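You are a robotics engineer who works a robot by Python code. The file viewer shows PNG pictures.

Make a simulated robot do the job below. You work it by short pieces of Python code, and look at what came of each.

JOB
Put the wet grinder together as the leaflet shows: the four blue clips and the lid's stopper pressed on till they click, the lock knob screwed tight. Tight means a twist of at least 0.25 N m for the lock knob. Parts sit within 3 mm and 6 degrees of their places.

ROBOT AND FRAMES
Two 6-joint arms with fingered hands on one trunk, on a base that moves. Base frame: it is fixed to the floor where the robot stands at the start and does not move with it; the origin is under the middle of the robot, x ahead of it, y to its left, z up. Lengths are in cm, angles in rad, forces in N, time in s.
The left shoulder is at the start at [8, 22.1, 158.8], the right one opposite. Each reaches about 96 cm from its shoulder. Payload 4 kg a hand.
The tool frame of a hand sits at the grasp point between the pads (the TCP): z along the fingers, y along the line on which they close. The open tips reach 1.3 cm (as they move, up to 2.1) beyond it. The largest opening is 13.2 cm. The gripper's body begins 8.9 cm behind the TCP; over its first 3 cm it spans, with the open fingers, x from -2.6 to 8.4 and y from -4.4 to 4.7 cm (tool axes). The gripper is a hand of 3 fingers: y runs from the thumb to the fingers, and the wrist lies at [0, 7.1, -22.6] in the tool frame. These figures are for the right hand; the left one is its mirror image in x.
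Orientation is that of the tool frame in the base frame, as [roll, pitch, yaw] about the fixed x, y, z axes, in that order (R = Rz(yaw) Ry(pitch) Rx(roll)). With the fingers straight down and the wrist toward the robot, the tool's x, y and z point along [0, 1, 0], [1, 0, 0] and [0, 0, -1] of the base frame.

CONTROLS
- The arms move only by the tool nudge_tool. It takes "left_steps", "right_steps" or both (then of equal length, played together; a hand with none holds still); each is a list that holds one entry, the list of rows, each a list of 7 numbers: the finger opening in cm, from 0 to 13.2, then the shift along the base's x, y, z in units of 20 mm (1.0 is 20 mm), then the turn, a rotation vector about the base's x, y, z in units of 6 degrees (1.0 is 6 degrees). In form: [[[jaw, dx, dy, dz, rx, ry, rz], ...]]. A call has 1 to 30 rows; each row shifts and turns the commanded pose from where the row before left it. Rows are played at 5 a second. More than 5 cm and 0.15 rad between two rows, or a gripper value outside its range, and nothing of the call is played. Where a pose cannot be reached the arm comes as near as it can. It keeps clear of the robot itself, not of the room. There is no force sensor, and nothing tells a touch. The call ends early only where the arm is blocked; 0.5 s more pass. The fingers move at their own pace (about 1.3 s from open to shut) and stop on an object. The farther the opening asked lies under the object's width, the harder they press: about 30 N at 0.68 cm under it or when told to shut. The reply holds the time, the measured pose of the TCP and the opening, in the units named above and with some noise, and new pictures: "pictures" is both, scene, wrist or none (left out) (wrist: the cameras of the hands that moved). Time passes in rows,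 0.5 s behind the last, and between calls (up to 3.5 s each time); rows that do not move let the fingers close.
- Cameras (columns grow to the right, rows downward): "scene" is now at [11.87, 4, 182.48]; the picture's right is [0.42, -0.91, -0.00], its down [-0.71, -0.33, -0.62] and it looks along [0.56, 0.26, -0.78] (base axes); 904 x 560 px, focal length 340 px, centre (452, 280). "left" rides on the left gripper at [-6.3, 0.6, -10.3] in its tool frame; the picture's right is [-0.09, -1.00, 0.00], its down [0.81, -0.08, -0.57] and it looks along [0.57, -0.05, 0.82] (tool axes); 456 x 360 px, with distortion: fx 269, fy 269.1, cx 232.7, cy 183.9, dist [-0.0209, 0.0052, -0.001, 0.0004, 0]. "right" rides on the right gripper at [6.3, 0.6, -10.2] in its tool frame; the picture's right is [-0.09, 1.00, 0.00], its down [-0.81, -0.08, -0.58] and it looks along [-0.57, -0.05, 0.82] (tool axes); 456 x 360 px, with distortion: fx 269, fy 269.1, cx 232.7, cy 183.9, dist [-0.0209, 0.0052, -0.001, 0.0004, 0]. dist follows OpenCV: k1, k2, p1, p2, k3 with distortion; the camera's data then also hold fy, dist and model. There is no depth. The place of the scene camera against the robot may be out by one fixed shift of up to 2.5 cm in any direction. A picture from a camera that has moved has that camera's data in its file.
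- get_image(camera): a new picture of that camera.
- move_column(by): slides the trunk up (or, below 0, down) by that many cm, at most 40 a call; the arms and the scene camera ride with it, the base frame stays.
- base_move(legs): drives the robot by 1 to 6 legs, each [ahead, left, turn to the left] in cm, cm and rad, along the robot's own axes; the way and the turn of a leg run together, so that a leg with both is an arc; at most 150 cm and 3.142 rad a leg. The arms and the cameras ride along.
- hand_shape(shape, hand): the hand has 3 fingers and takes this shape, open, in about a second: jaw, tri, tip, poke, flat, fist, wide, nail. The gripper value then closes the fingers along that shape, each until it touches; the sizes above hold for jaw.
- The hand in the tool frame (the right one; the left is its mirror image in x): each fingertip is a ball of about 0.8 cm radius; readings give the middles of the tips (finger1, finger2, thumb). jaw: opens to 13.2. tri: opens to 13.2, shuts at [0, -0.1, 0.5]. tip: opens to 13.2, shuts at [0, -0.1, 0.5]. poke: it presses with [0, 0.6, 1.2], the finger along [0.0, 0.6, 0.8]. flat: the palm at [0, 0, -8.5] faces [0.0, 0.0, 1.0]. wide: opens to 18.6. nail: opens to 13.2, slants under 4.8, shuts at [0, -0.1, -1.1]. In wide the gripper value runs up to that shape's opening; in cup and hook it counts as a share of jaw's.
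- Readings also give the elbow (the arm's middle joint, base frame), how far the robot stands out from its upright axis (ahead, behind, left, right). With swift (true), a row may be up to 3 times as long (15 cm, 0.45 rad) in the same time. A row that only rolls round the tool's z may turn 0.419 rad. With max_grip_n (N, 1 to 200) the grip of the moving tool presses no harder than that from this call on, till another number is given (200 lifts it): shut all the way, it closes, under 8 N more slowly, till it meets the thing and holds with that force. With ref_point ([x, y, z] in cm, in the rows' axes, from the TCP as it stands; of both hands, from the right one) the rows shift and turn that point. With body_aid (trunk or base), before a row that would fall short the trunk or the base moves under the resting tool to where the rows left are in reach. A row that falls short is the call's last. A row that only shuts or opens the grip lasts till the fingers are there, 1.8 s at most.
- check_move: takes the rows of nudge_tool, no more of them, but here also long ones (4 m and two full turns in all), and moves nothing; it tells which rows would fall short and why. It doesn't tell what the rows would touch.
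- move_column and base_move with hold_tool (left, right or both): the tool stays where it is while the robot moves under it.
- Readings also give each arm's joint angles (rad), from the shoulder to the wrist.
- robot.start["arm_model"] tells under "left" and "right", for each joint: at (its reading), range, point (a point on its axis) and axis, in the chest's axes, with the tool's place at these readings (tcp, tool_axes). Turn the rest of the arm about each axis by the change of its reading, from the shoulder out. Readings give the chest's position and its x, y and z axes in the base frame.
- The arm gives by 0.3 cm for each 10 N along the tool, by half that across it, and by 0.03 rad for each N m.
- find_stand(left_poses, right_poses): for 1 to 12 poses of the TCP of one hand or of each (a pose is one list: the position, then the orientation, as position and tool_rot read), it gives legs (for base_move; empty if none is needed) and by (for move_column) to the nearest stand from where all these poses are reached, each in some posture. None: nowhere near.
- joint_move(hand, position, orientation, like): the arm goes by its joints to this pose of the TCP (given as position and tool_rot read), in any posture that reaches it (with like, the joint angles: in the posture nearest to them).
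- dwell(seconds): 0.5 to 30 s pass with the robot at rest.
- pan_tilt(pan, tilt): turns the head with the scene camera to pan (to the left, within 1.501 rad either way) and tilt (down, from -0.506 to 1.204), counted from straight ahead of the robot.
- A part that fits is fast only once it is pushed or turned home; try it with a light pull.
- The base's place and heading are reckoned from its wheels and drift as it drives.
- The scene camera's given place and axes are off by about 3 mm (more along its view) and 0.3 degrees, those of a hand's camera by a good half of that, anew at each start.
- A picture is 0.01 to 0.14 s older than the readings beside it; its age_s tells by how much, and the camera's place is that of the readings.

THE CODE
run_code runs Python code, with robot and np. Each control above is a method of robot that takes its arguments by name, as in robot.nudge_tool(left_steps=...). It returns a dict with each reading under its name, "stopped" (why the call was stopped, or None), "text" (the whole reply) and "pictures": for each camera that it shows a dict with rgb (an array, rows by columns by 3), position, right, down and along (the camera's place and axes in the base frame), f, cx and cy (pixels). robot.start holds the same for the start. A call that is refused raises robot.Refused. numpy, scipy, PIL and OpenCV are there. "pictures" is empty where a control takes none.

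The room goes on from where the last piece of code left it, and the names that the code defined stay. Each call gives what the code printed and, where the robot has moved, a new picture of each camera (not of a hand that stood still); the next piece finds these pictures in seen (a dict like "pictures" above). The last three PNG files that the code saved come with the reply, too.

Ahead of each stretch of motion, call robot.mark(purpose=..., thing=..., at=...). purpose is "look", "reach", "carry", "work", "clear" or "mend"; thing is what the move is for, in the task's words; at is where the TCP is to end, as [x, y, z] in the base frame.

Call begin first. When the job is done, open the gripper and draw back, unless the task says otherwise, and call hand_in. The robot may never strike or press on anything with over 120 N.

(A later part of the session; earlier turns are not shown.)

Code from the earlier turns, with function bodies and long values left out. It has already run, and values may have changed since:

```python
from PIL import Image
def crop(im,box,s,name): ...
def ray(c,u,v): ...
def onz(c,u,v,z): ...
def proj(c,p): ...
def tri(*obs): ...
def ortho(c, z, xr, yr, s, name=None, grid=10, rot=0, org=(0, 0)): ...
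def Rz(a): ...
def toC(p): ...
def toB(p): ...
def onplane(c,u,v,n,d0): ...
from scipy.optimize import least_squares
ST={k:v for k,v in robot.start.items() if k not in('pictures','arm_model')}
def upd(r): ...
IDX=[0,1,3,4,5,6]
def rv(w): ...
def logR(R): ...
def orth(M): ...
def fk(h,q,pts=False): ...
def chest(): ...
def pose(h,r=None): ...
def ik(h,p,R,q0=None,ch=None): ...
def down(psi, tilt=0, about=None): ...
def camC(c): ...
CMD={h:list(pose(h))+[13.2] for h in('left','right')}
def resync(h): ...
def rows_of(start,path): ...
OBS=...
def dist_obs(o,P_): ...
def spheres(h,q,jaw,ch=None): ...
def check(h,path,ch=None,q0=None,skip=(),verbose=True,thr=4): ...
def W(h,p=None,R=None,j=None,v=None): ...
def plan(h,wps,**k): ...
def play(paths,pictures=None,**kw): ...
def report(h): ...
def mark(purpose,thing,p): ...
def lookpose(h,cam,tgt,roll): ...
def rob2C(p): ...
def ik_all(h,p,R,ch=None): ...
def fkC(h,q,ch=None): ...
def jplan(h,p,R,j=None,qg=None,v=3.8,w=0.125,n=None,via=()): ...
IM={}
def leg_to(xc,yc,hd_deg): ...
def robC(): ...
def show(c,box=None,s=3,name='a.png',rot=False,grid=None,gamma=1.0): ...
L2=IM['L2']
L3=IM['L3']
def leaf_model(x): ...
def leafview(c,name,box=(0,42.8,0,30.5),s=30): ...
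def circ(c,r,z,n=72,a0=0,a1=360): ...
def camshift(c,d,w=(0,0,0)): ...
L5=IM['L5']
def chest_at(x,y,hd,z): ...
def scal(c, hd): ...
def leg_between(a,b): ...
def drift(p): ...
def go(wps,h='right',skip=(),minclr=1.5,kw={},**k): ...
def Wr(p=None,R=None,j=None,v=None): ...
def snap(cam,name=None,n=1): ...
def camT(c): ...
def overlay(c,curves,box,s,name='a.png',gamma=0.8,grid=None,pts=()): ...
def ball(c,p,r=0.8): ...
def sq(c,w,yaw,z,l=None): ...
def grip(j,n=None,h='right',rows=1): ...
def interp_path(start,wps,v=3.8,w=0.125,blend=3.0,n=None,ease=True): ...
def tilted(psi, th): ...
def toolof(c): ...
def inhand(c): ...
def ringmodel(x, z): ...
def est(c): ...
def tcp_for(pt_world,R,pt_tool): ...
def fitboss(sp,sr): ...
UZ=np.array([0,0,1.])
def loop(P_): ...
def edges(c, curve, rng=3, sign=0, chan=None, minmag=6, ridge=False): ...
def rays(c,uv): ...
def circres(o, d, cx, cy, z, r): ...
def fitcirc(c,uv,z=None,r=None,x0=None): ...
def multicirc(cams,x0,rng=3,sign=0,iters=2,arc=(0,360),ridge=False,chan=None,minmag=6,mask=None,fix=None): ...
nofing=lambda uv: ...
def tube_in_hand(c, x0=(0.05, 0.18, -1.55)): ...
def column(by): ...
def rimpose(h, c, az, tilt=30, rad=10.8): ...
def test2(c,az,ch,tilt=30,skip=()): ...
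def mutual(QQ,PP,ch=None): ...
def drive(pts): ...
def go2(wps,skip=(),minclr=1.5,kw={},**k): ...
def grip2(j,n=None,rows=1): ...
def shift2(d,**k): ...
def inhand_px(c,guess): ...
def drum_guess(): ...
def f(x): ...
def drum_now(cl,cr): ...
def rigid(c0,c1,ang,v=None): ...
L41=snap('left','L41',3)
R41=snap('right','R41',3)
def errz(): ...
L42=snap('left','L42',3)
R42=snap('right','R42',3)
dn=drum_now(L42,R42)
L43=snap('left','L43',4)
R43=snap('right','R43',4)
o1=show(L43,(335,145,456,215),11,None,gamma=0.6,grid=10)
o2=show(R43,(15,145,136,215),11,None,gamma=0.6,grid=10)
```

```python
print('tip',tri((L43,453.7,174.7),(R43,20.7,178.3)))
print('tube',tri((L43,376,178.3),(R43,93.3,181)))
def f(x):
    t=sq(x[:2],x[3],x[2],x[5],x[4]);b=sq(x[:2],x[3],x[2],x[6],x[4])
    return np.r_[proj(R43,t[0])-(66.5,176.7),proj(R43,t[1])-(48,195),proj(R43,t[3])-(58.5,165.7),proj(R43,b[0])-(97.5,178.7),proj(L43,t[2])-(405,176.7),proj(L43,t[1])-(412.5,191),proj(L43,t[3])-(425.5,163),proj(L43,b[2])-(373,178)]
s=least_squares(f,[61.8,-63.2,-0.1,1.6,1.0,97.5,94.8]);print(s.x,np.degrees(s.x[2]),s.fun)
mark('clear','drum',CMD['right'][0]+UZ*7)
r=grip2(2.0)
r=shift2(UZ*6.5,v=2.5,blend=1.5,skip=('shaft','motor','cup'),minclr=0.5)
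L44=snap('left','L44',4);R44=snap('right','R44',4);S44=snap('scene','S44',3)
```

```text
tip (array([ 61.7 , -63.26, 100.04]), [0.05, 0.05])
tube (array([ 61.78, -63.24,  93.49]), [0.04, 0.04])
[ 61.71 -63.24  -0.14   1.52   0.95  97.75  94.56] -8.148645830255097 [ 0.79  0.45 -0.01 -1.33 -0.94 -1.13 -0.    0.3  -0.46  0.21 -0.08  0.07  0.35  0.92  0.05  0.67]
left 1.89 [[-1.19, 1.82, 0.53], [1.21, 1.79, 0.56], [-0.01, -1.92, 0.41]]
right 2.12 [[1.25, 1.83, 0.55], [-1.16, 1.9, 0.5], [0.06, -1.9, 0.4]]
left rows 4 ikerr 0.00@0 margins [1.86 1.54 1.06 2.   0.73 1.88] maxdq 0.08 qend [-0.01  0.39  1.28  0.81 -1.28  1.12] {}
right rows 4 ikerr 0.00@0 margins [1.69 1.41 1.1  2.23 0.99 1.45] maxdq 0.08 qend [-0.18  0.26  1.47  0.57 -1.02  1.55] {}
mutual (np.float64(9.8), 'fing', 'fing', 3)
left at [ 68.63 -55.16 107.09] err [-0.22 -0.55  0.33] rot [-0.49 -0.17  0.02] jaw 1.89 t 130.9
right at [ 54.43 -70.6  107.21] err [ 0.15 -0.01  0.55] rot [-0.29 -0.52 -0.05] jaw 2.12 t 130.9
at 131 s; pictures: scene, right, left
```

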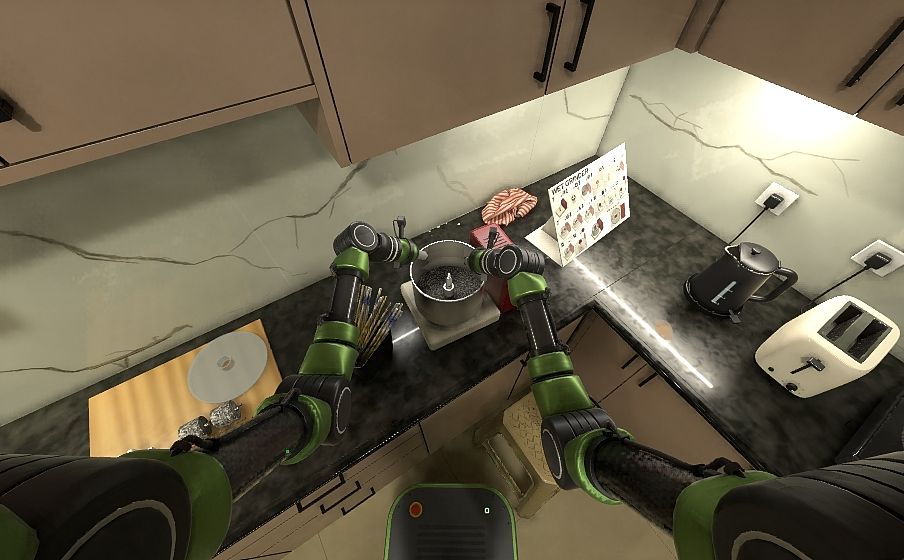

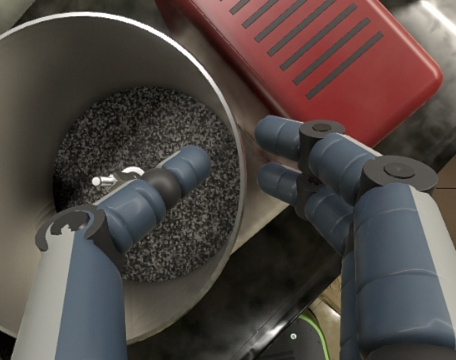

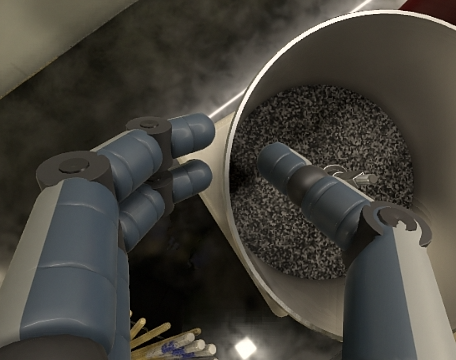

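```python
CAL={}
for h,pre in(('left','L'),('right','R')):
    Ts=[camT(c) for k,c in IM.items() if k[0]==pre and 'tp' in c]
    Pm=np.array([t['position'] for t in Ts]);Rm=orth(np.mean([np.array([t['right'],t['down'],t['along']]).T for t in Ts],0))
    CAL[h]=(Pm.mean(0),Rm);print(h,len(Ts),Pm.mean(0),Pm.std(0))
def hand_of(c): return 'left' if camT(c)['position'][0]<0 else 'right'
def toolof(c):
    ct,cr=CAL[hand_of(c)];R=orth(np.array([c['right'],c['down'],c['along']]).T)@cr.T;return c['position']-R@ct,R
def est(c):
    p,R=toolof(c);return (p+c['tp'])/2,orth(R+c['tR'])
def smooth(c): # camera pose from the mean of both pose readings
    ct,cr=CAL[hand_of(c)];p,R=est(c);d=dict(c);d['position']=p+R@ct;d['right'],d['down'],d['along']=(R@cr).T;return d
FL=np.diag([1.,-1,-1])
def inhand(c,flip=False):
    ct,cr=CAL[hand_of(c)];d=dict(c);F=FL if flip else np.eye(3);d['position']=F@ct;d['right'],d['down'],d['along']=(F@cr).T;return d
G=np.array([61.73,-63.25,0]);gam=-7.0
OBS['gdrum']=('cyl',G[:2],11,86,102.5);OBS['shaft']=('cyl',G[:2],1,82,100)
ch=chest();ch147=(ch[0]*[1,1,0]+[0,0,147],ch[1])
for az in(-140,-150):
  cam=G+np.array([24*np.cos(np.radians(az)),24*np.sin(np.radians(az)),123])
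  for roll in range(-180,180,45):
    p,R=lookpose('right',cam,G+UZ*95.5,roll);qs=[q for q in ik_all('right',p,R,ch147) if q[5]<0]
    print(az,roll,p,'y',R[:,1],'wrist',p+R@[0,7.1,-22.6],[q[IDX] for q in qs])
print(ST['right_joint angles'])
```

```text
left 12 [ -6.2    0.62 -10.27] [0.07 0.08 0.08]
right 35 [  6.27   0.56 -10.26] [0.09 0.1  0.08]
-140 -180 [ 48.99 -73.91 113.54] y [-0.65  0.76  0.06] wrist [ 43.38 -71.17 136.39] [array([-0.13,  0.58,  1.67, -0.16, -1.62, -2.76])]
-140 -135 [ 48.82 -73.46 113.68] y [-0.04  0.85  0.52] wrist [ 50.35 -79.01 136.66] [array([-0.07,  0.83,  1.2 , -0.17, -1.98, -2.25])]
-140 -90 [ 48.98 -73.1  113.98] y [0.57 0.44 0.69] wrist [ 51.19 -88.36 131.97] []
-140 -45 [ 49.37 -73.04 114.28] y [ 0.84 -0.25  0.49] wrist [ 45.39 -93.75 125.07] []
-140 0 [ 49.77 -73.31 114.4 ] y [ 0.6  -0.8   0.01] wrist [ 36.36 -92.02 120.01] []
-140 45 [ 49.95 -73.76 114.26] y [-0.01 -0.9  -0.44] wrist [ 29.39 -84.18 119.74] [array([ 0.24,  0.33,  1.56,  1.58, -1.63,  0.94])]
-140 90 [ 49.79 -74.12 113.96] y [-0.62 -0.48 -0.62] wrist [ 28.55 -74.83 124.43] [array([ 0.11,  0.19,  1.9 ,  1.11, -1.08,  1.79])]
-140 135 [ 49.39 -74.18 113.66] y [-0.89  0.21 -0.41] wrist [ 34.35 -69.44 131.33] [array([-0.07,  0.31,  1.95,  0.24, -1.16,  2.88])]
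-150 -180 [ 47.33 -71.54 113.54] y [-0.5   0.86  0.06] wrist [ 42.28 -67.86 136.39] [array([-0.18,  0.53,  1.76, -0.29, -1.7 , -2.6 ])]
-150 -135 [ 47.24 -71.06 113.68] y [0.11 0.85 0.52] wrist [ 47.79 -76.79 136.66] []
-150 -90 [ 47.46 -70.74 113.98] y [0.64 0.33 0.69] wrist [ 46.99 -86.15 131.97] []
-150 -45 [ 47.86 -70.74 114.28] y [ 0.78 -0.39  0.49] wrist [ 40.35 -90.45 125.07] []
-150 0 [ 48.21 -71.08 114.4 ] y [ 0.45 -0.89  0.01] wrist [ 31.75 -87.18 120.01] []
-150 45 [ 48.3  -71.55 114.26] y [-0.16 -0.88 -0.44] wrist [ 26.25 -78.25 119.74] [array([ 0.2 ,  0.16,  1.79,  1.51, -1.43,  1.01])]
-150 90 [ 48.08 -71.88 113.96] y [-0.7  -0.36 -0.62] wrist [ 27.05 -68.89 124.43] [array([ 0.01,  0.07,  2.05,  0.87, -0.9 ,  1.98])]
-150 135 [ 47.68 -71.87 113.66] y [-0.84  0.36 -0.41] wrist [ 33.69 -64.59 131.33] []
[-0.18, 0.248, 0.0, 1.499, 0.565, -1.025, 1.552]
at 131 s; pictures: none, as the robot has not moved
```

```python
for h in CMD: resync(h)
def Wl(p=None,R=None,j=None,v=None): return W('left',p,R,j,v)
def ltilt(psi,th): # left hand, leaning toward its camera side by th degrees (negative: away from it)
    return down(psi)@rv(np.radians(th)*np.array([0,1.,0]))
az=-138;cam=G+np.array([27*np.cos(np.radians(az)),27*np.sin(np.radians(az)),126])
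pO,RO=lookpose('right',cam,G+UZ*95.5,90);print(pO,[q[IDX] for q in ik_all('right',pO,RO,ch147) if q[5]<0])
DZ=11.7
wp={'right':[W('right',CMD['right'][0]+[-1.5,-1,4],None,2.0),W('right',pO+UZ*DZ,RO,7.0)],
    'left':[Wl((66,-44,109),ltilt(60,-28),2.0),Wl((60,-18,109),ltilt(95,-12),5.2),Wl((50.8,15,95+DZ),down(128),5.2)]}
mark('reach','orange washer',(50.6,14.9,83.3))
r=go2(wp,v=4.3,w=0.13)
L45=snap('left','L45',4)
r=column(-DZ)
L46=snap('left','L46',4);R46=snap('right','R46',4)
show(L46,None,2.6,'a.png',grid=20)
```

```text
[ 47.99 -76.5  117.01] [array([ 0.19,  0.24,  1.92,  1.17, -1.2 ,  1.82])]
right rows 20 ikerr 0.00@2 margins [1.68 1.38 0.64 1.7  0.79 1.18] maxdq 0.06 qend [ 0.19  0.24  1.92  1.17 -1.2   1.82] {'gdrum': (3.7, 'tip', 0)}
left rows 20 ikerr 0.00@17 margins [0.38 1.04 0.48 2.05 0.04 1.24] maxdq 0.13 qend [ 1.49  0.08  1.82  0.75 -1.97  1.62] {'gdrum': (3.5, 'tip', 0)}
mutual (np.float64(9.7), 'fing', 'fing', 0)
right at [ 48.01 -76.63 128.37] err [ 0.02 -0.13 -0.34] rot [0.18 0.23 0.01] jaw 6.91 t 135.4
left at [ 51.12  15.05 106.86] err [0.32 0.05 0.16] rot [-0.2  -0.08 -0.17] jaw 5.1 t 135.4
column None -11.759999999999991 [-72.2, 11.8]
at 138 s; pictures: scene, right, left, a.png
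```

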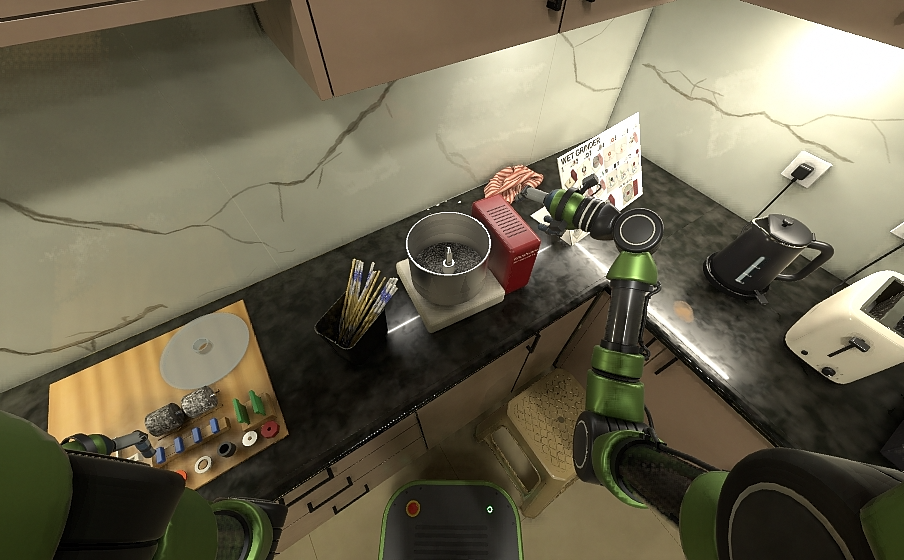

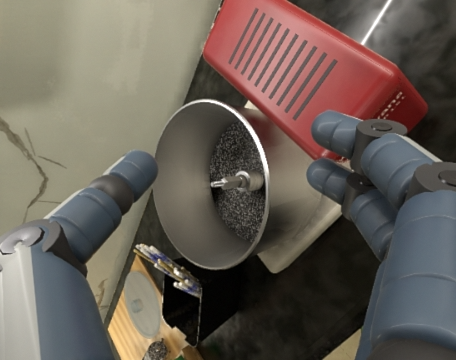

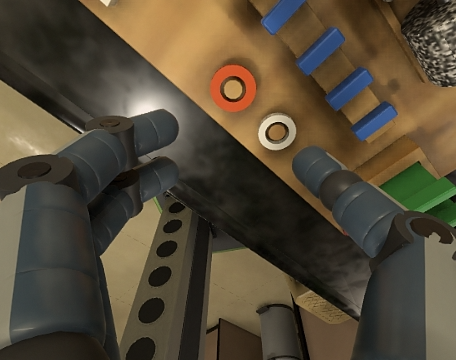

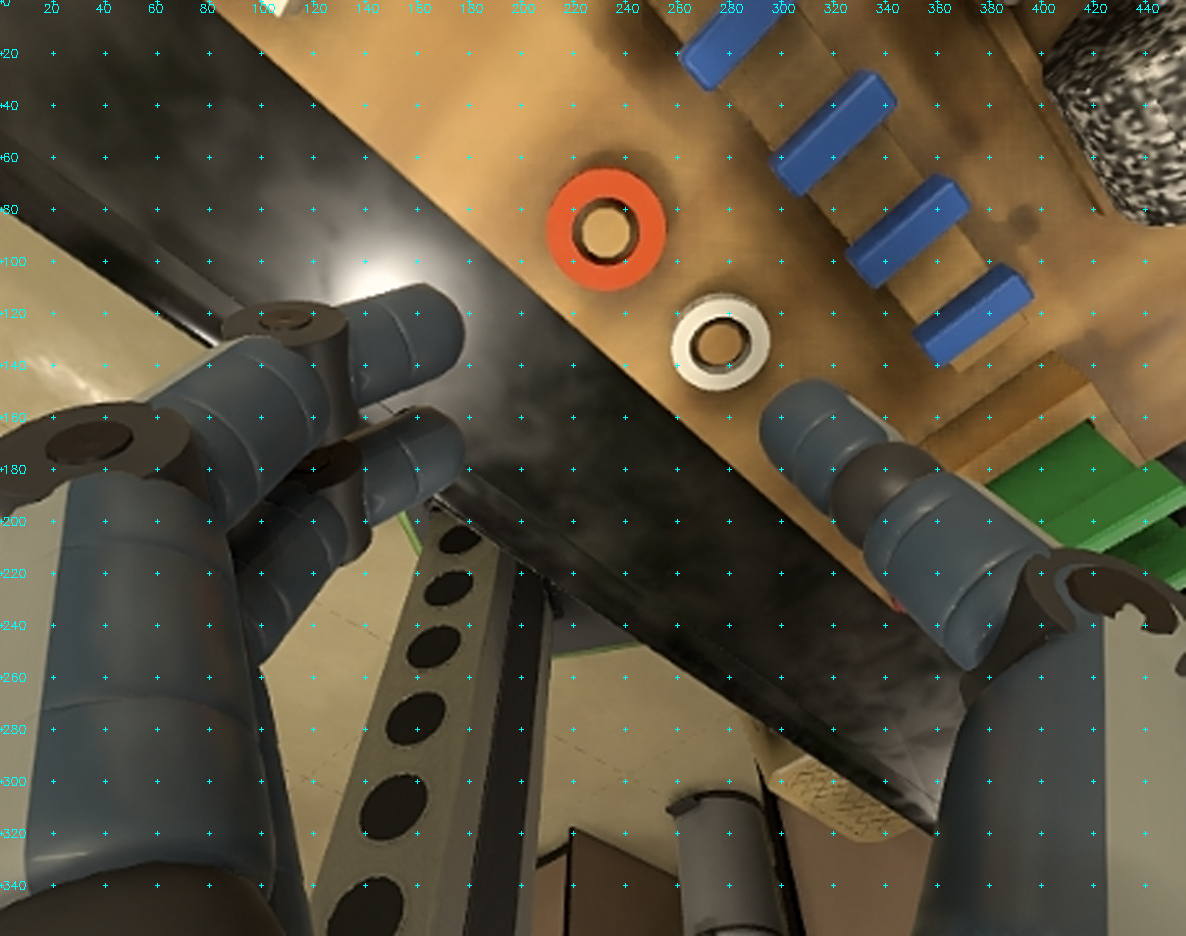

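```python
RED=(1,-0.7,-0.3)
A,B=smooth(L45),smooth(L46)
c0=onz(B,232.7,87.7,83.05);print(c0)
print('orange now');xo=multicirc([A,B],np.r_[c0,1.85],rng=3,iters=3,sign=-1,chan=RED);multicirc([A,B],np.r_[c0,1.05],rng=2,iters=3,sign=1,chan=RED)
print('orange old');multicirc([L2,L3,L5],[50.3,14.65,83.03,1.85],rng=2,iters=3,sign=-1,chan=RED)
c1=onz(B,276.7,131.5,83.4);print(c1)
print('white now');xw=multicirc([A,B],np.r_[c1,1.6],rng=3,iters=3,sign=-1,chan=(0,0,1));multicirc([A,B],np.r_[c1,1.05],rng=2,iters=3,sign=1,chan=(0,0,1))
print('white old');multicirc([L2,L3,L5],[50.15,9.2,83.4,1.6],rng=2,iters=3,sign=-1,chan=(0,0,1))
show(L46,(200,50,310,160),9,'a.png')
```

```text
[51.   15.19 83.05]
orange now
circle [50.96 15.12 83.11  1.89] n [90, 90] med 0.37
circle [50.99 15.15 83.24  1.04] n [90, 90] med 0.31
orange old
circle [50.32 14.65 83.11  1.88] n [90, 90, 90] med 0.20
[50.96  9.82 83.4 ]
white now
circle [50.83  9.54 82.99  1.71] n [90, 89] med 0.36
circle [50.82  9.53 83.    1.07] n [90, 90] med 0.37
white old
circle [50.25  9.19 83.24  1.69] n [90, 90, 90] med 0.21
at 138 s; pictures: a.png
```

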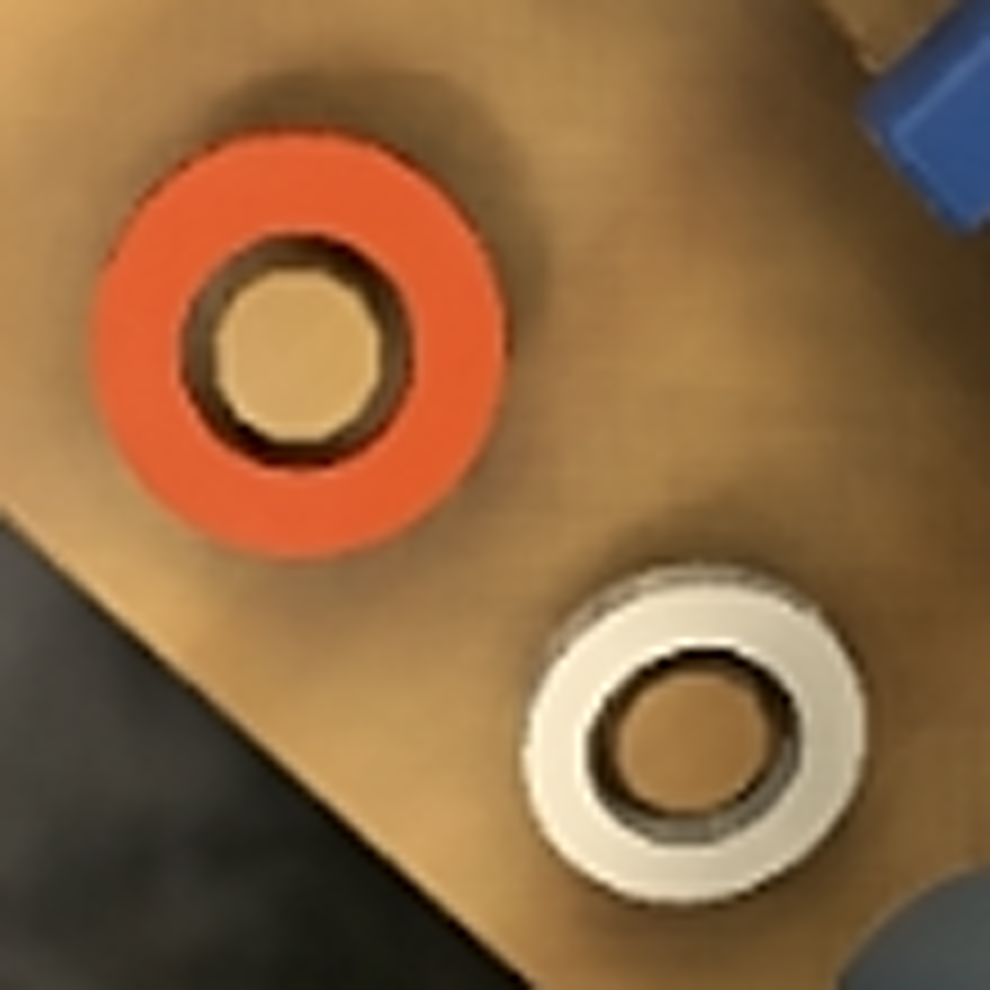

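```python
def goL(wps,**k): return go(wps,h='left',**k)
def circ_in_hand(c,x0,r,sign=-1,chan=None,rng=6,arc=(0,360),mask=None,fixz=None,iters=4):
    fx={3:r} if fixz is None else {2:-fixz}
    x=multicirc([inhand(c,True)],np.r_[FL@np.array(x0,float),r],rng=rng,iters=iters,sign=sign,chan=chan,fix=fx,arc=arc,mask=mask);return FL@x[:3]
def tcirc(c,r,dz=0): # circle in the tool frame
    return circ(c,r,c[2]+dz)
Rw=down(128);po=np.array([50.98,15.14,83.05])
e=est(L46)[0]-CMD['left'][0];print(e)
p=tcp_for(po,Rw,(0,0.1,0.42))
r=goL([Wl(p+UZ*5-e,Rw),Wl(p-e*0.7,Rw,None,1.6)],v=2.6,skip=('counter',),blend=2)
L47=snap('left','L47',3);H=inhand(L47)
xi=circ_in_hand(L47,(0,0.1,0.25),1.885,chan=RED,arc=(-70,70));print(xi)
overlay(H,[ball(H,t) for t in L47['tips']]+[tcirc((0,0.1,0.22),1.885),tcirc((0,0.1,0.6),1.885)],(110,80,360,230),5.5,'a.png',grid=10)
```

```text
[0.18 0.18 0.25]
left rows 8 ikerr 0.00@0 margins [0.38 1.21 0.76 2.12 0.05 1.39] maxdq 0.06 qend [ 1.48  0.07  1.5   0.68 -1.71  1.4 ] {}
left at [51.09 14.74 83.56] err [ 0.18 -0.2   0.26] rot [-0.12 -0.09 -0.17] jaw 5.1 t 140.3
circle [-0.01 -0.2  -0.6   1.89] n [90] med 0.01
[-0.01  0.2   0.6 ]
at 140 s; pictures: scene, left, a.png
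```

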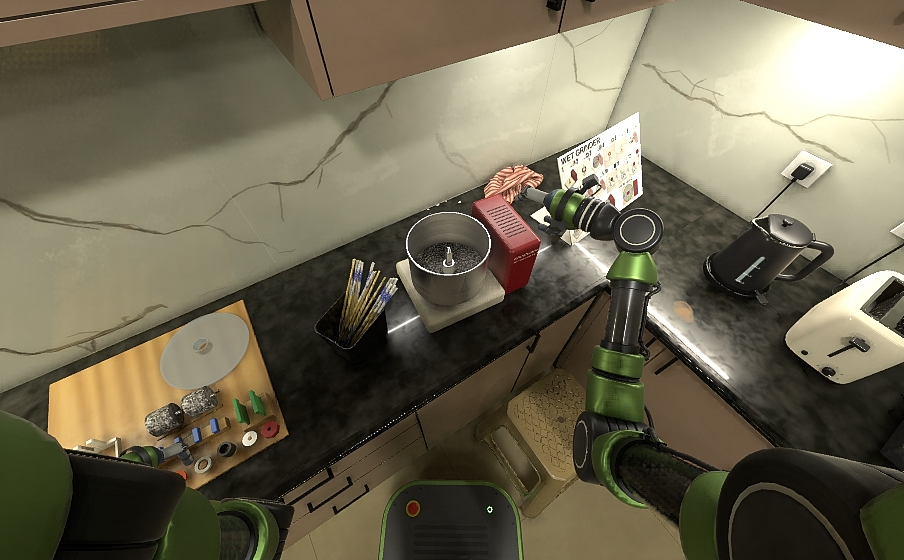

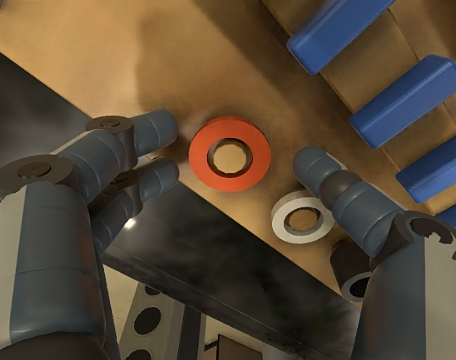

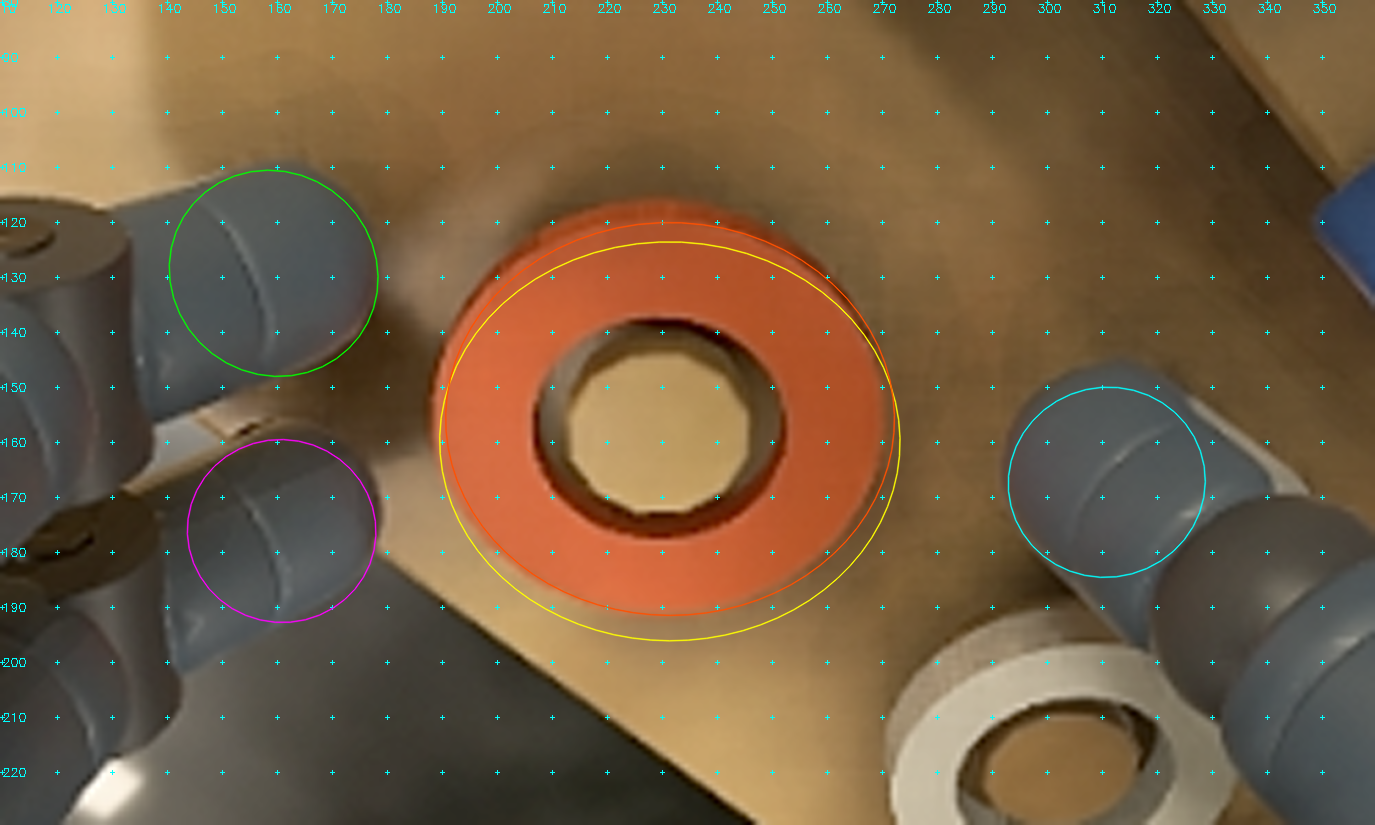

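```python
A,B,C=smooth(L45),smooth(L46),smooth(L47)
x=multicirc([A,B,C],[50.98,15.14,83.1,1.885],rng=6,iters=4,sign=-1,chan=RED,arc=(128+20,128+160));print(est(L47)[0])
x2=multicirc([A,B,C],[50.98,15.14,83.1,1.04],rng=6,iters=4,sign=1,chan=RED)
print(circ_in_hand(L47,(0,0.2,0.5),1.045,sign=1,chan=RED))
```

```text
circle [50.96 15.04 82.99  1.87] n [90, 90, 90] med 0.27
[51.03 14.85 83.49]
circle [50.99 15.08 83.05  1.05] n [90, 90, 90] med 0.35
circle [-0.12 -0.2  -0.41  1.05] n [90] med 0.10
[-0.12  0.2   0.41]
at 140 s; pictures: none, as the robot has not moved
```

```python
def gripL(j,n=None,rows=1): return grip(j,n,'left',rows)
r=goL([Wl(CMD['left'][0]+CMD['left'][1]@[0,0.08,0.2])],v=0.5,skip=('counter',),n=1)
r=gripL(0,7)
mark('carry','orange washer',G+UZ*94.3)
r=goL([Wl(CMD['left'][0]+UZ*4)],v=1.5,skip=('counter',),blend=1.5)
L48=snap('left','L48',3);H=inhand(L48);print(ST['left_gripper_width'],ST['left_fingertips'])
xi=circ_in_hand(L48,(0,0.1,0.3),1.045,sign=1,chan=RED);print(xi)
overlay(H,[tcirc(xi,1.045),tcirc(xi,1.87),tcirc(xi,1.87,0.38)],(150,90,320,220),7,'a.png',grid=10)
```

```text
left rows 1 ikerr 0.00@0 margins [0.38 1.22 1.08 2.18 0.3  1.61] maxdq 0.00 qend [ 1.48  0.07  1.49  0.68 -1.71  1.39] {}
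left at [50.92 14.84 83.26] err [ 0.05 -0.16  0.16] rot [-0.16 -0.13 -0.17] jaw 5.1 t 140.8
grip 2.95 [[-1.25, 2.23, 0.66], [1.2, 2.4, 0.49], [-0.01, -2.32, 0.45]] None t 142.2
left rows 4 ikerr 0.00@3 margins [0.38 1.22 0.95 2.17 0.21 1.53] maxdq 0.05 qend [ 1.48  0.06  1.61  0.7  -1.8   1.47] {}
left at [51.07 14.97 87.08] err [ 0.2  -0.03 -0.02] rot [-0.12 -0.09 -0.17] jaw 2.95 t 143.4
2.95 [[-1.25, 2.23, 0.66], [1.2, 2.4, 0.49], [-0.01, -2.32, 0.45]]
circle [ 0.26 -0.17 -0.94  1.04] n [90] med 0.64
[0.26 0.17 0.94]
at 143 s; pictures: scene, left, a.png
```

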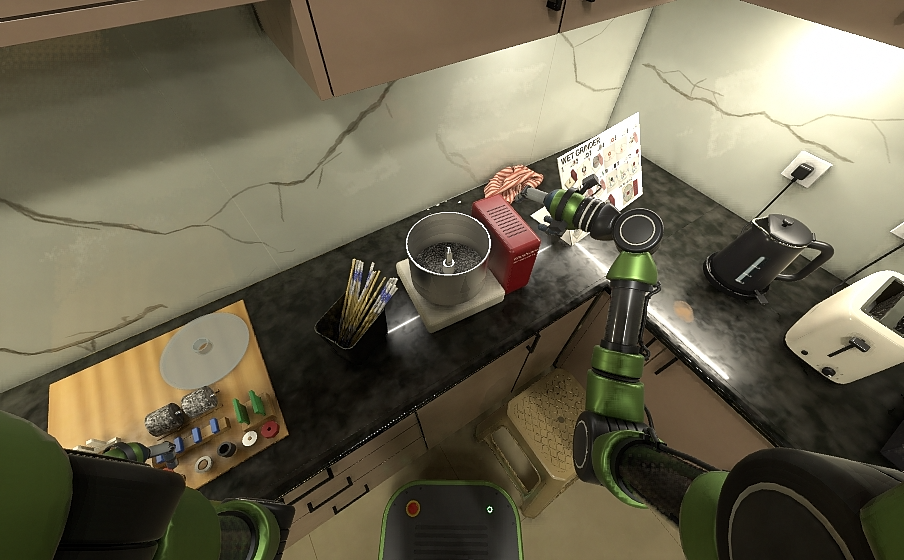

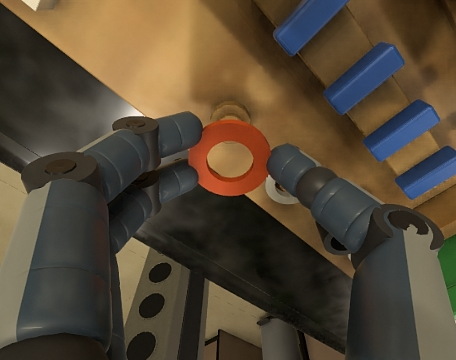

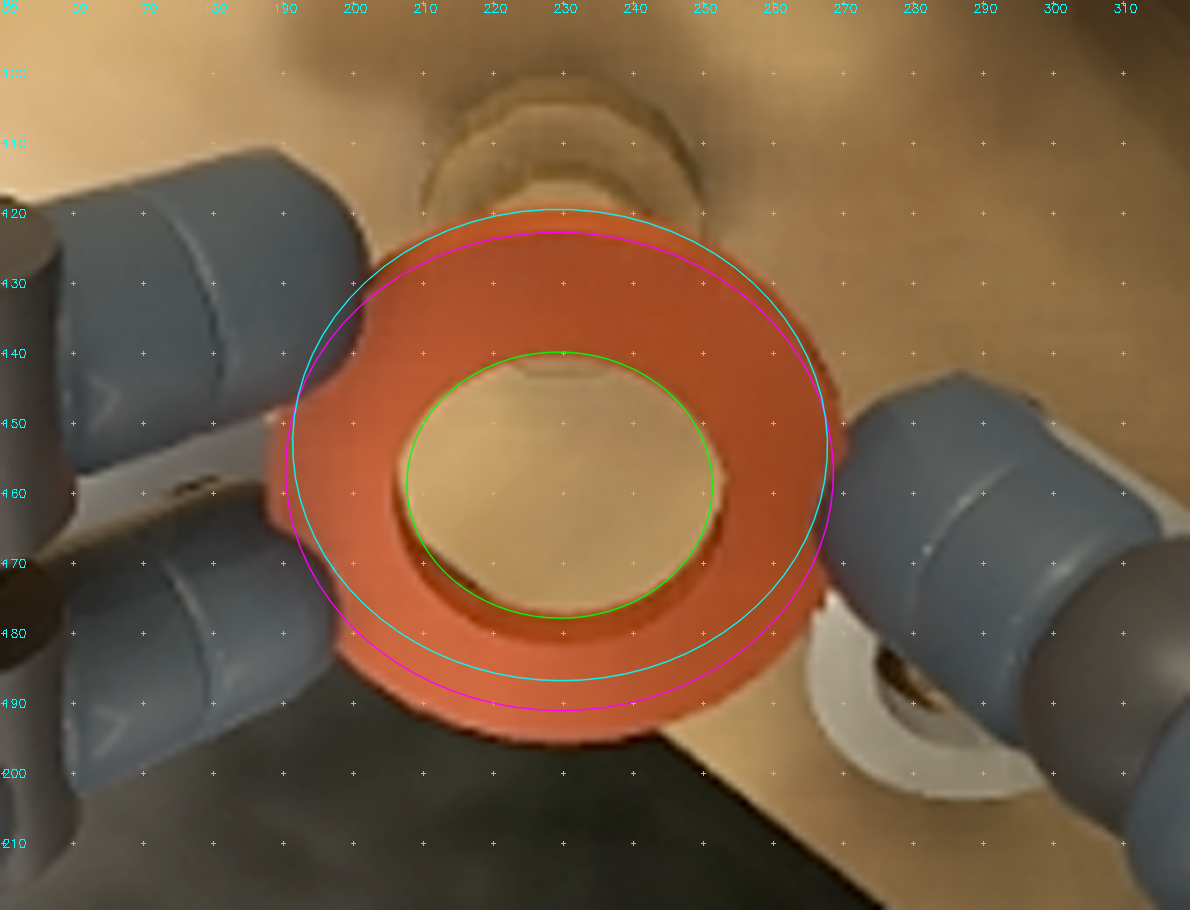

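```python
def arcfit(cams,x0,arcs,rng=5,iters=4,tilt=False,fixz=None,verbose=True):
    # arcs: (r,dz,a0,a1,sign,chan) round a vertical axis through x; returns x,y,z(,tilt x,y)
    x=np.r_[x0,0,0].astype(float)[:5]
    def pts(x,a,n=None):
        n=n or max(8,int(abs(a[3]-a[2])/4));return circ((0,0),a[0],a[1],n,a[2],a[3])@rv([x[3],x[4],0]).T+x[:3]
    for it in range(iters):
        data=[]
        for ci,c in enumerate(cams):
            for a in (arcs[ci] if isinstance(arcs,dict) else arcs):
                uv=edges(c,pts(x,a),rng if it<2 else 2,a[4],a[5],3)
                if len(uv)>2: data.append((a,)+rays(c,uv))
        def f(x):
            Rr=rv([x[3],x[4],0]);res=[circres((o-x[:3])@Rr,d@Rr,0,0,a[1],a[0]) for a,o,d in data]
            return np.r_[np.concatenate(res),x[3:5]*(3 if tilt else 1e4),[] if fixz is None else [(x[2]-fixz)*300]]
        s=least_squares(f,x,loss='soft_l1',f_scale=0.3);x=s.x
    if verbose: print('arcfit',x[:3],'tilt',np.degrees(x[3:5]),[len(d[2]) for d in data],'med %.2f'%np.median(np.abs(s.fun)))
    return x
oarcs=[(1.045,0,115,245,1,RED),(1.87,0,-50,50,-1,RED)]
x=arcfit([inhand(L48,True)],(-0.05,-0.17,-0.3),oarcs);oh=FL@x[:3]
arcfit([inhand(L48,True)],x[:3],oarcs+[(1.87,-0.35,150,210,-1,RED)],tilt=True)
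overlay(H,[tcirc(oh,1.045),tcirc(oh,1.87),tcirc(oh,1.87,0.35)],(150,90,320,220),7,'a.png',grid=10)
def over(z=106.5): return [Wl((CMD['left'][0][0]+2,CMD['left'][0][1]-4,z-8),ltilt(125,-4)),Wl((60,-14,z),ltilt(115,-10)),Wl((62,-46,z),ltilt(92,-4))]
RG=down(83)
pth=plan('left',over()+[Wl(tcp_for(G+UZ*103.2,RG,oh),RG)],v=4.3)
Q,e,wst=check('left',pth)
def mutual_static(h,Q,pth):
    o='right' if h=='left' else 'left';return mutual({h:Q,o:[np.array(ST[o+'_joint angles'])]*len(Q)},{h:pth,o:[CMD[o]]*len(Q)})
print(mutual_static('left',Q,pth))
```

```text
arcfit [-0.15 -0.19 -0.05] tilt [ 0. -0.] [32, 25] med 0.10
arcfit [-0.08 -0.19 -0.17] tilt [ 0.63 -1.26] [32, 25, 15] med 0.09
left rows 24 ikerr 0.00@2 margins [0.39 1.11 0.3  2.1  0.07 0.64] maxdq 0.16 qend [-0.24  0.72  1.1   0.52 -1.35  2.29] {'cup': (2.1, 'tip', 18), 'gdrum': (-0.6, 'tip', 23), 'shaft': (1.9, 'tip', 23)}
(np.float64(10.5), 'palm', 'tip', 23)
at 143 s; pictures: a.png
```

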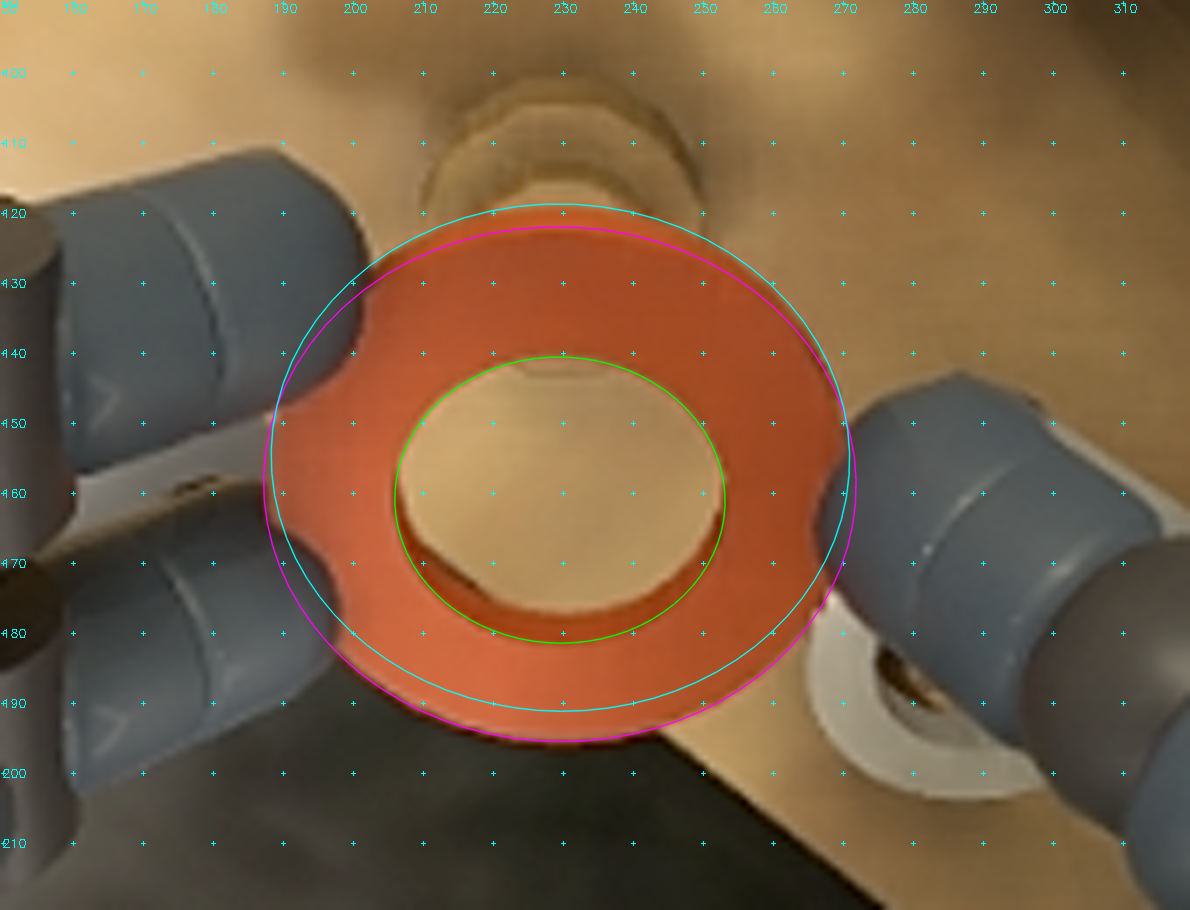

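```python
_dist0=dist_obs
def dist_obs(o,P_):
    if o[0]!='tube': return _dist0(o,P_)
    rr=np.linalg.norm(P_[:,:2]-np.array(o[1]),axis=1);dr=np.maximum(o[2]-rr,rr-o[3]);dz=np.maximum(o[4]-P_[:,2],P_[:,2]-o[5])
    return np.hypot(np.maximum(dr,0),np.maximum(dz,0))+np.minimum(np.maximum(dr,dz),0)
OBS['gdrum']=('tube',G[:2],10.55,11.0,86,102.5)
def go(wps,h='right',skip=(),minclr=1.5,kw={},**k):
    pth=plan(h,wps,**k);Q,e,wst=check(h,pth,skip=skip)
    assert e<0.1,'ik';assert all(v[0]>minclr for v in wst.values()),'clearance'
    m=mutual_static(h,Q,pth)
    if m[0]<6: print('mutual',m)
    assert m[0]>1.5
    return play({h:pth},**kw)
oh=np.array([-0.1,0.19,0.15])
r=goL(over()+[Wl(tcp_for(G+UZ*105,RG,oh),RG),Wl(tcp_for(G+UZ*101.5,RG,oh),RG,None,1.5)],v=4.3,skip=('shaft',))
L49=snap('left','L49',3);R49=snap('right','R49',3);C=smooth(L49);p_,R_=est(L49)
print('washer at',p_+R_@oh)
def shaft_curves(g=None,yaw=None):
    g=G if g is None else g;y=np.radians(gam if yaw is None else yaw)
    return [circ(g,0.31,99.95),sq(g,1.58,y,97.6,0.98),circ(g,0.95,94.6),circ(g,1.5,93.55)]
overlay(C,shaft_curves(),(170,70,300,210),7,'a.png',grid=10)
```

```text
left rows 26 ikerr 0.00@2 margins [0.39 1.11 0.3  2.1  0.07 0.64] maxdq 0.15 qend [-0.24  0.71  1.06  0.53 -1.31  2.26] {'cup': (2.6, 'tip', 17), 'gdrum': (2.1, 'tip', 19)}
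left at [ 61.83 -63.36 101.71] err [0.22 0.06 0.06] rot [0.27 0.02 0.08] jaw 2.91 t 149.9
washer at [ 61.92 -63.15 101.5 ]
at 150 s; pictures: scene, left, a.png
```

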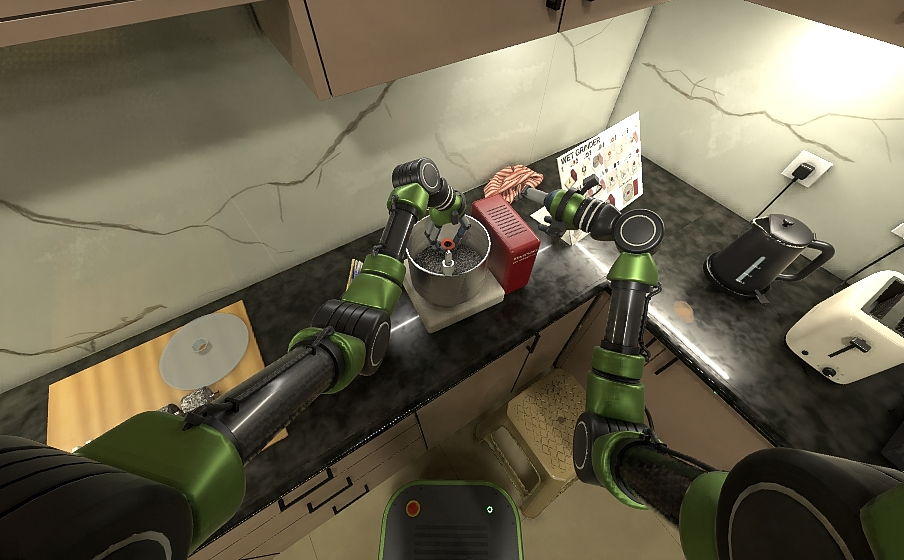

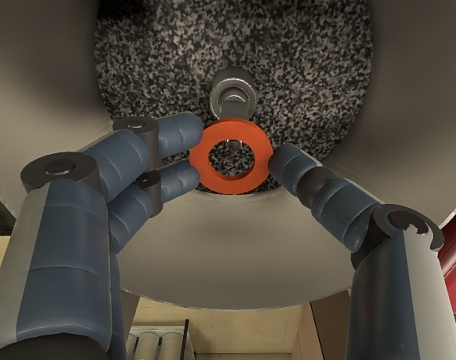

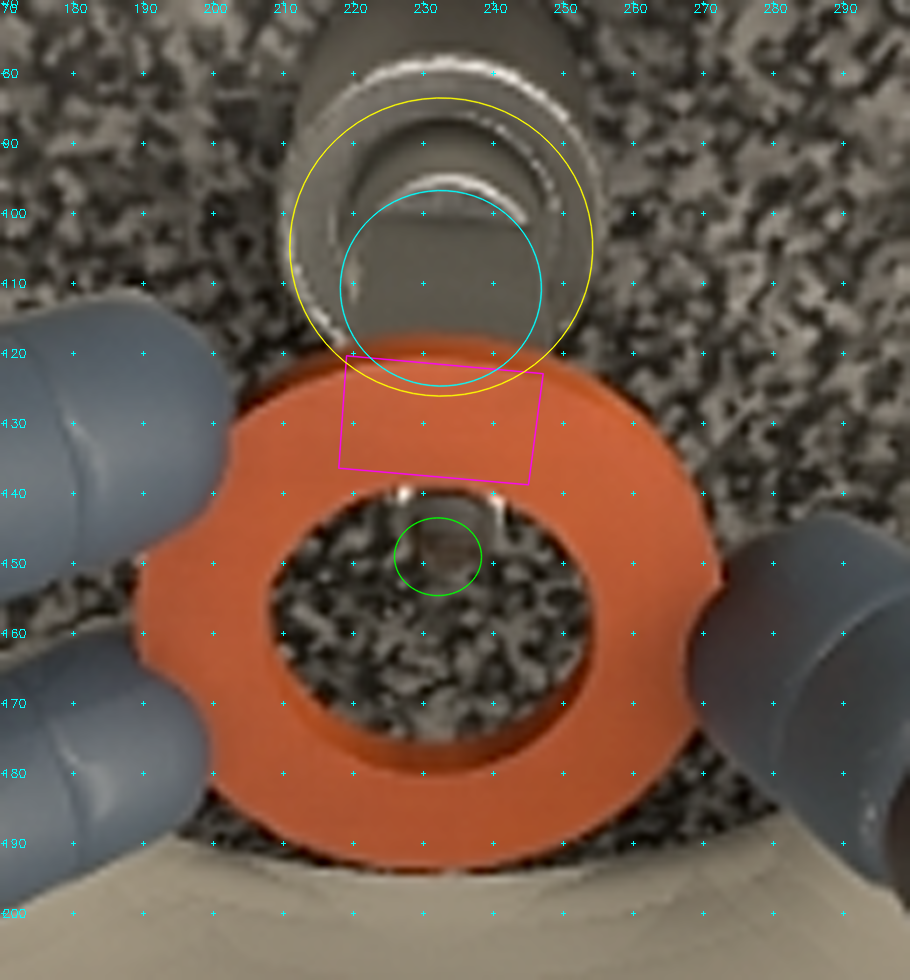

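```python
x=arcfit([inhand(L49,True)],FL@oh,oarcs,fixz=-0.15);oh=FL@x[:3]
tb=multicirc([C],[G[0]+0.3,G[1],93.55,1.5],rng=4,iters=3,sign=1,ridge=True,minmag=2,arc=(-110,100),fix={2:93.55})
print('tip',onz(C,234,148.3,99.95))
O=smooth(R49)
overlay(O,shaft_curves()+[circ(p_+R_@oh,1.87,(p_+R_@oh)[2])],(175,150,280,215),13,'a.png',grid=10)
```

```text
arcfit [-0.17 -0.13 -0.15] tilt [-0. -0.] [32, 25] med 0.10
circle [ 62.   -63.28  93.55   1.54] n [90] med 0.09
tip [ 61.77 -63.35  99.95]
at 150 s; pictures: a.png
```

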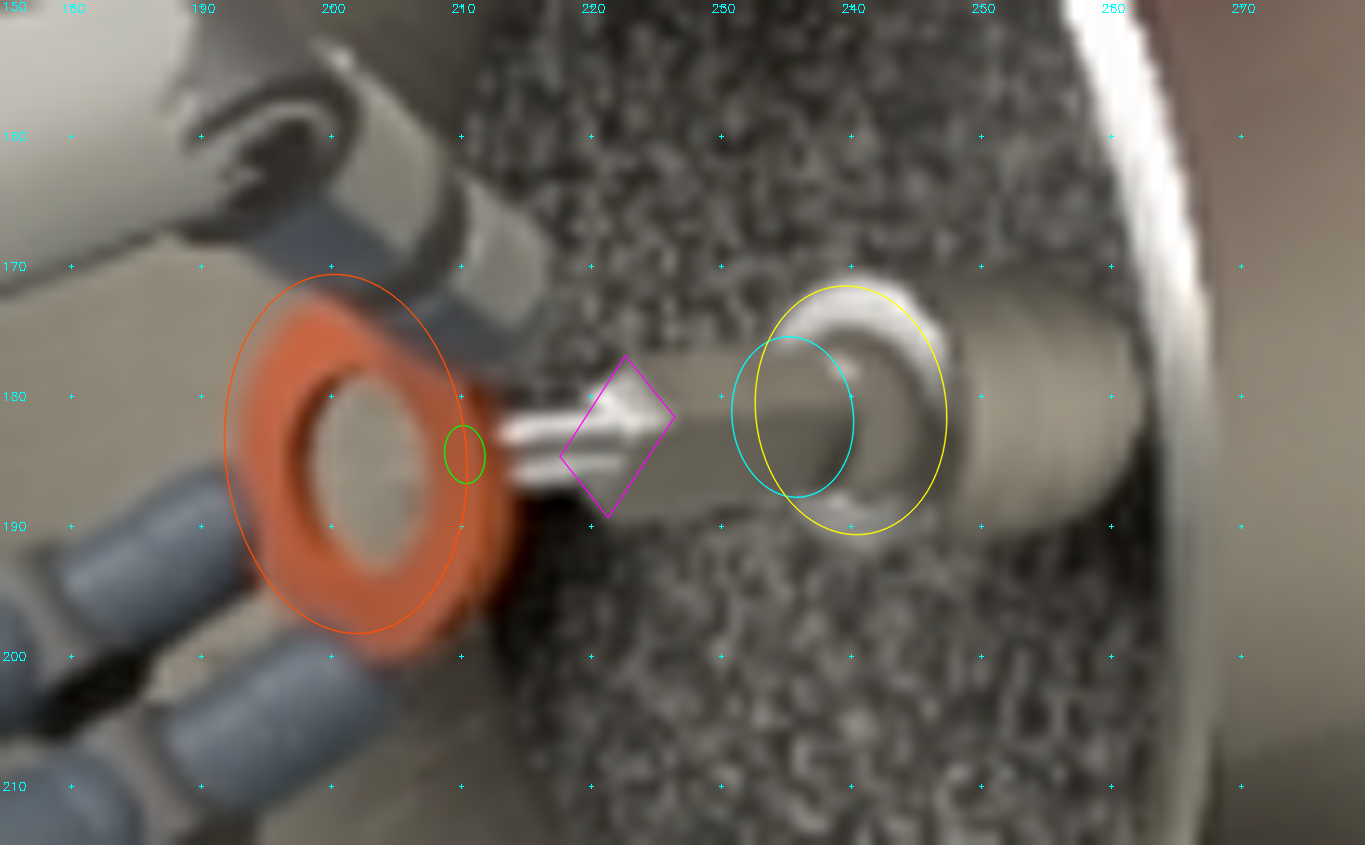

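```python
r=goL([Wl(CMD['left'][0]+[0,-0.1,-0.8]),Wl(CMD['left'][0]+[0,-0.1,-5.9])],v=1.2,skip=('shaft',),blend=1.5)
L50=snap('left','L50',3);R50=snap('right','R50',3);C=smooth(L50);p_,R_=est(L50)
x=arcfit([inhand(L50,True)],FL@oh,oarcs,fixz=-0.15);print('washer at',p_+R_@(FL@x[:3]))
w=p_+R_@(FL@x[:3])
o1=overlay(C,shaft_curves(),(175,105,290,255),5.6,None,grid=10)
o2=overlay(smooth(R50),shaft_curves()+[circ(w,1.87,w[2])],(200,150,270,220),12,None,grid=10)
Image.fromarray(np.hstack([o1,o2])).save('a.png')
```

```text
left rows 7 ikerr 0.00@4 margins [1.63 1.46 0.86 2.3  0.7  0.74] maxdq 0.03 qend [-0.24  0.71  0.89  0.56 -1.17  2.17] {'gdrum': (3.8, 'cam', 6)}
left at [ 61.75 -63.69  95.85] err [ 0.14 -0.16  0.1 ] rot [0.27 0.02 0.08] jaw 2.91 t 151.6
arcfit [-0.18 -0.13 -0.15] tilt [ 0. -0.] [32, 10] med 0.10
washer at [ 61.98 -63.48  95.71]
at 152 s; pictures: scene, left, a.png
```

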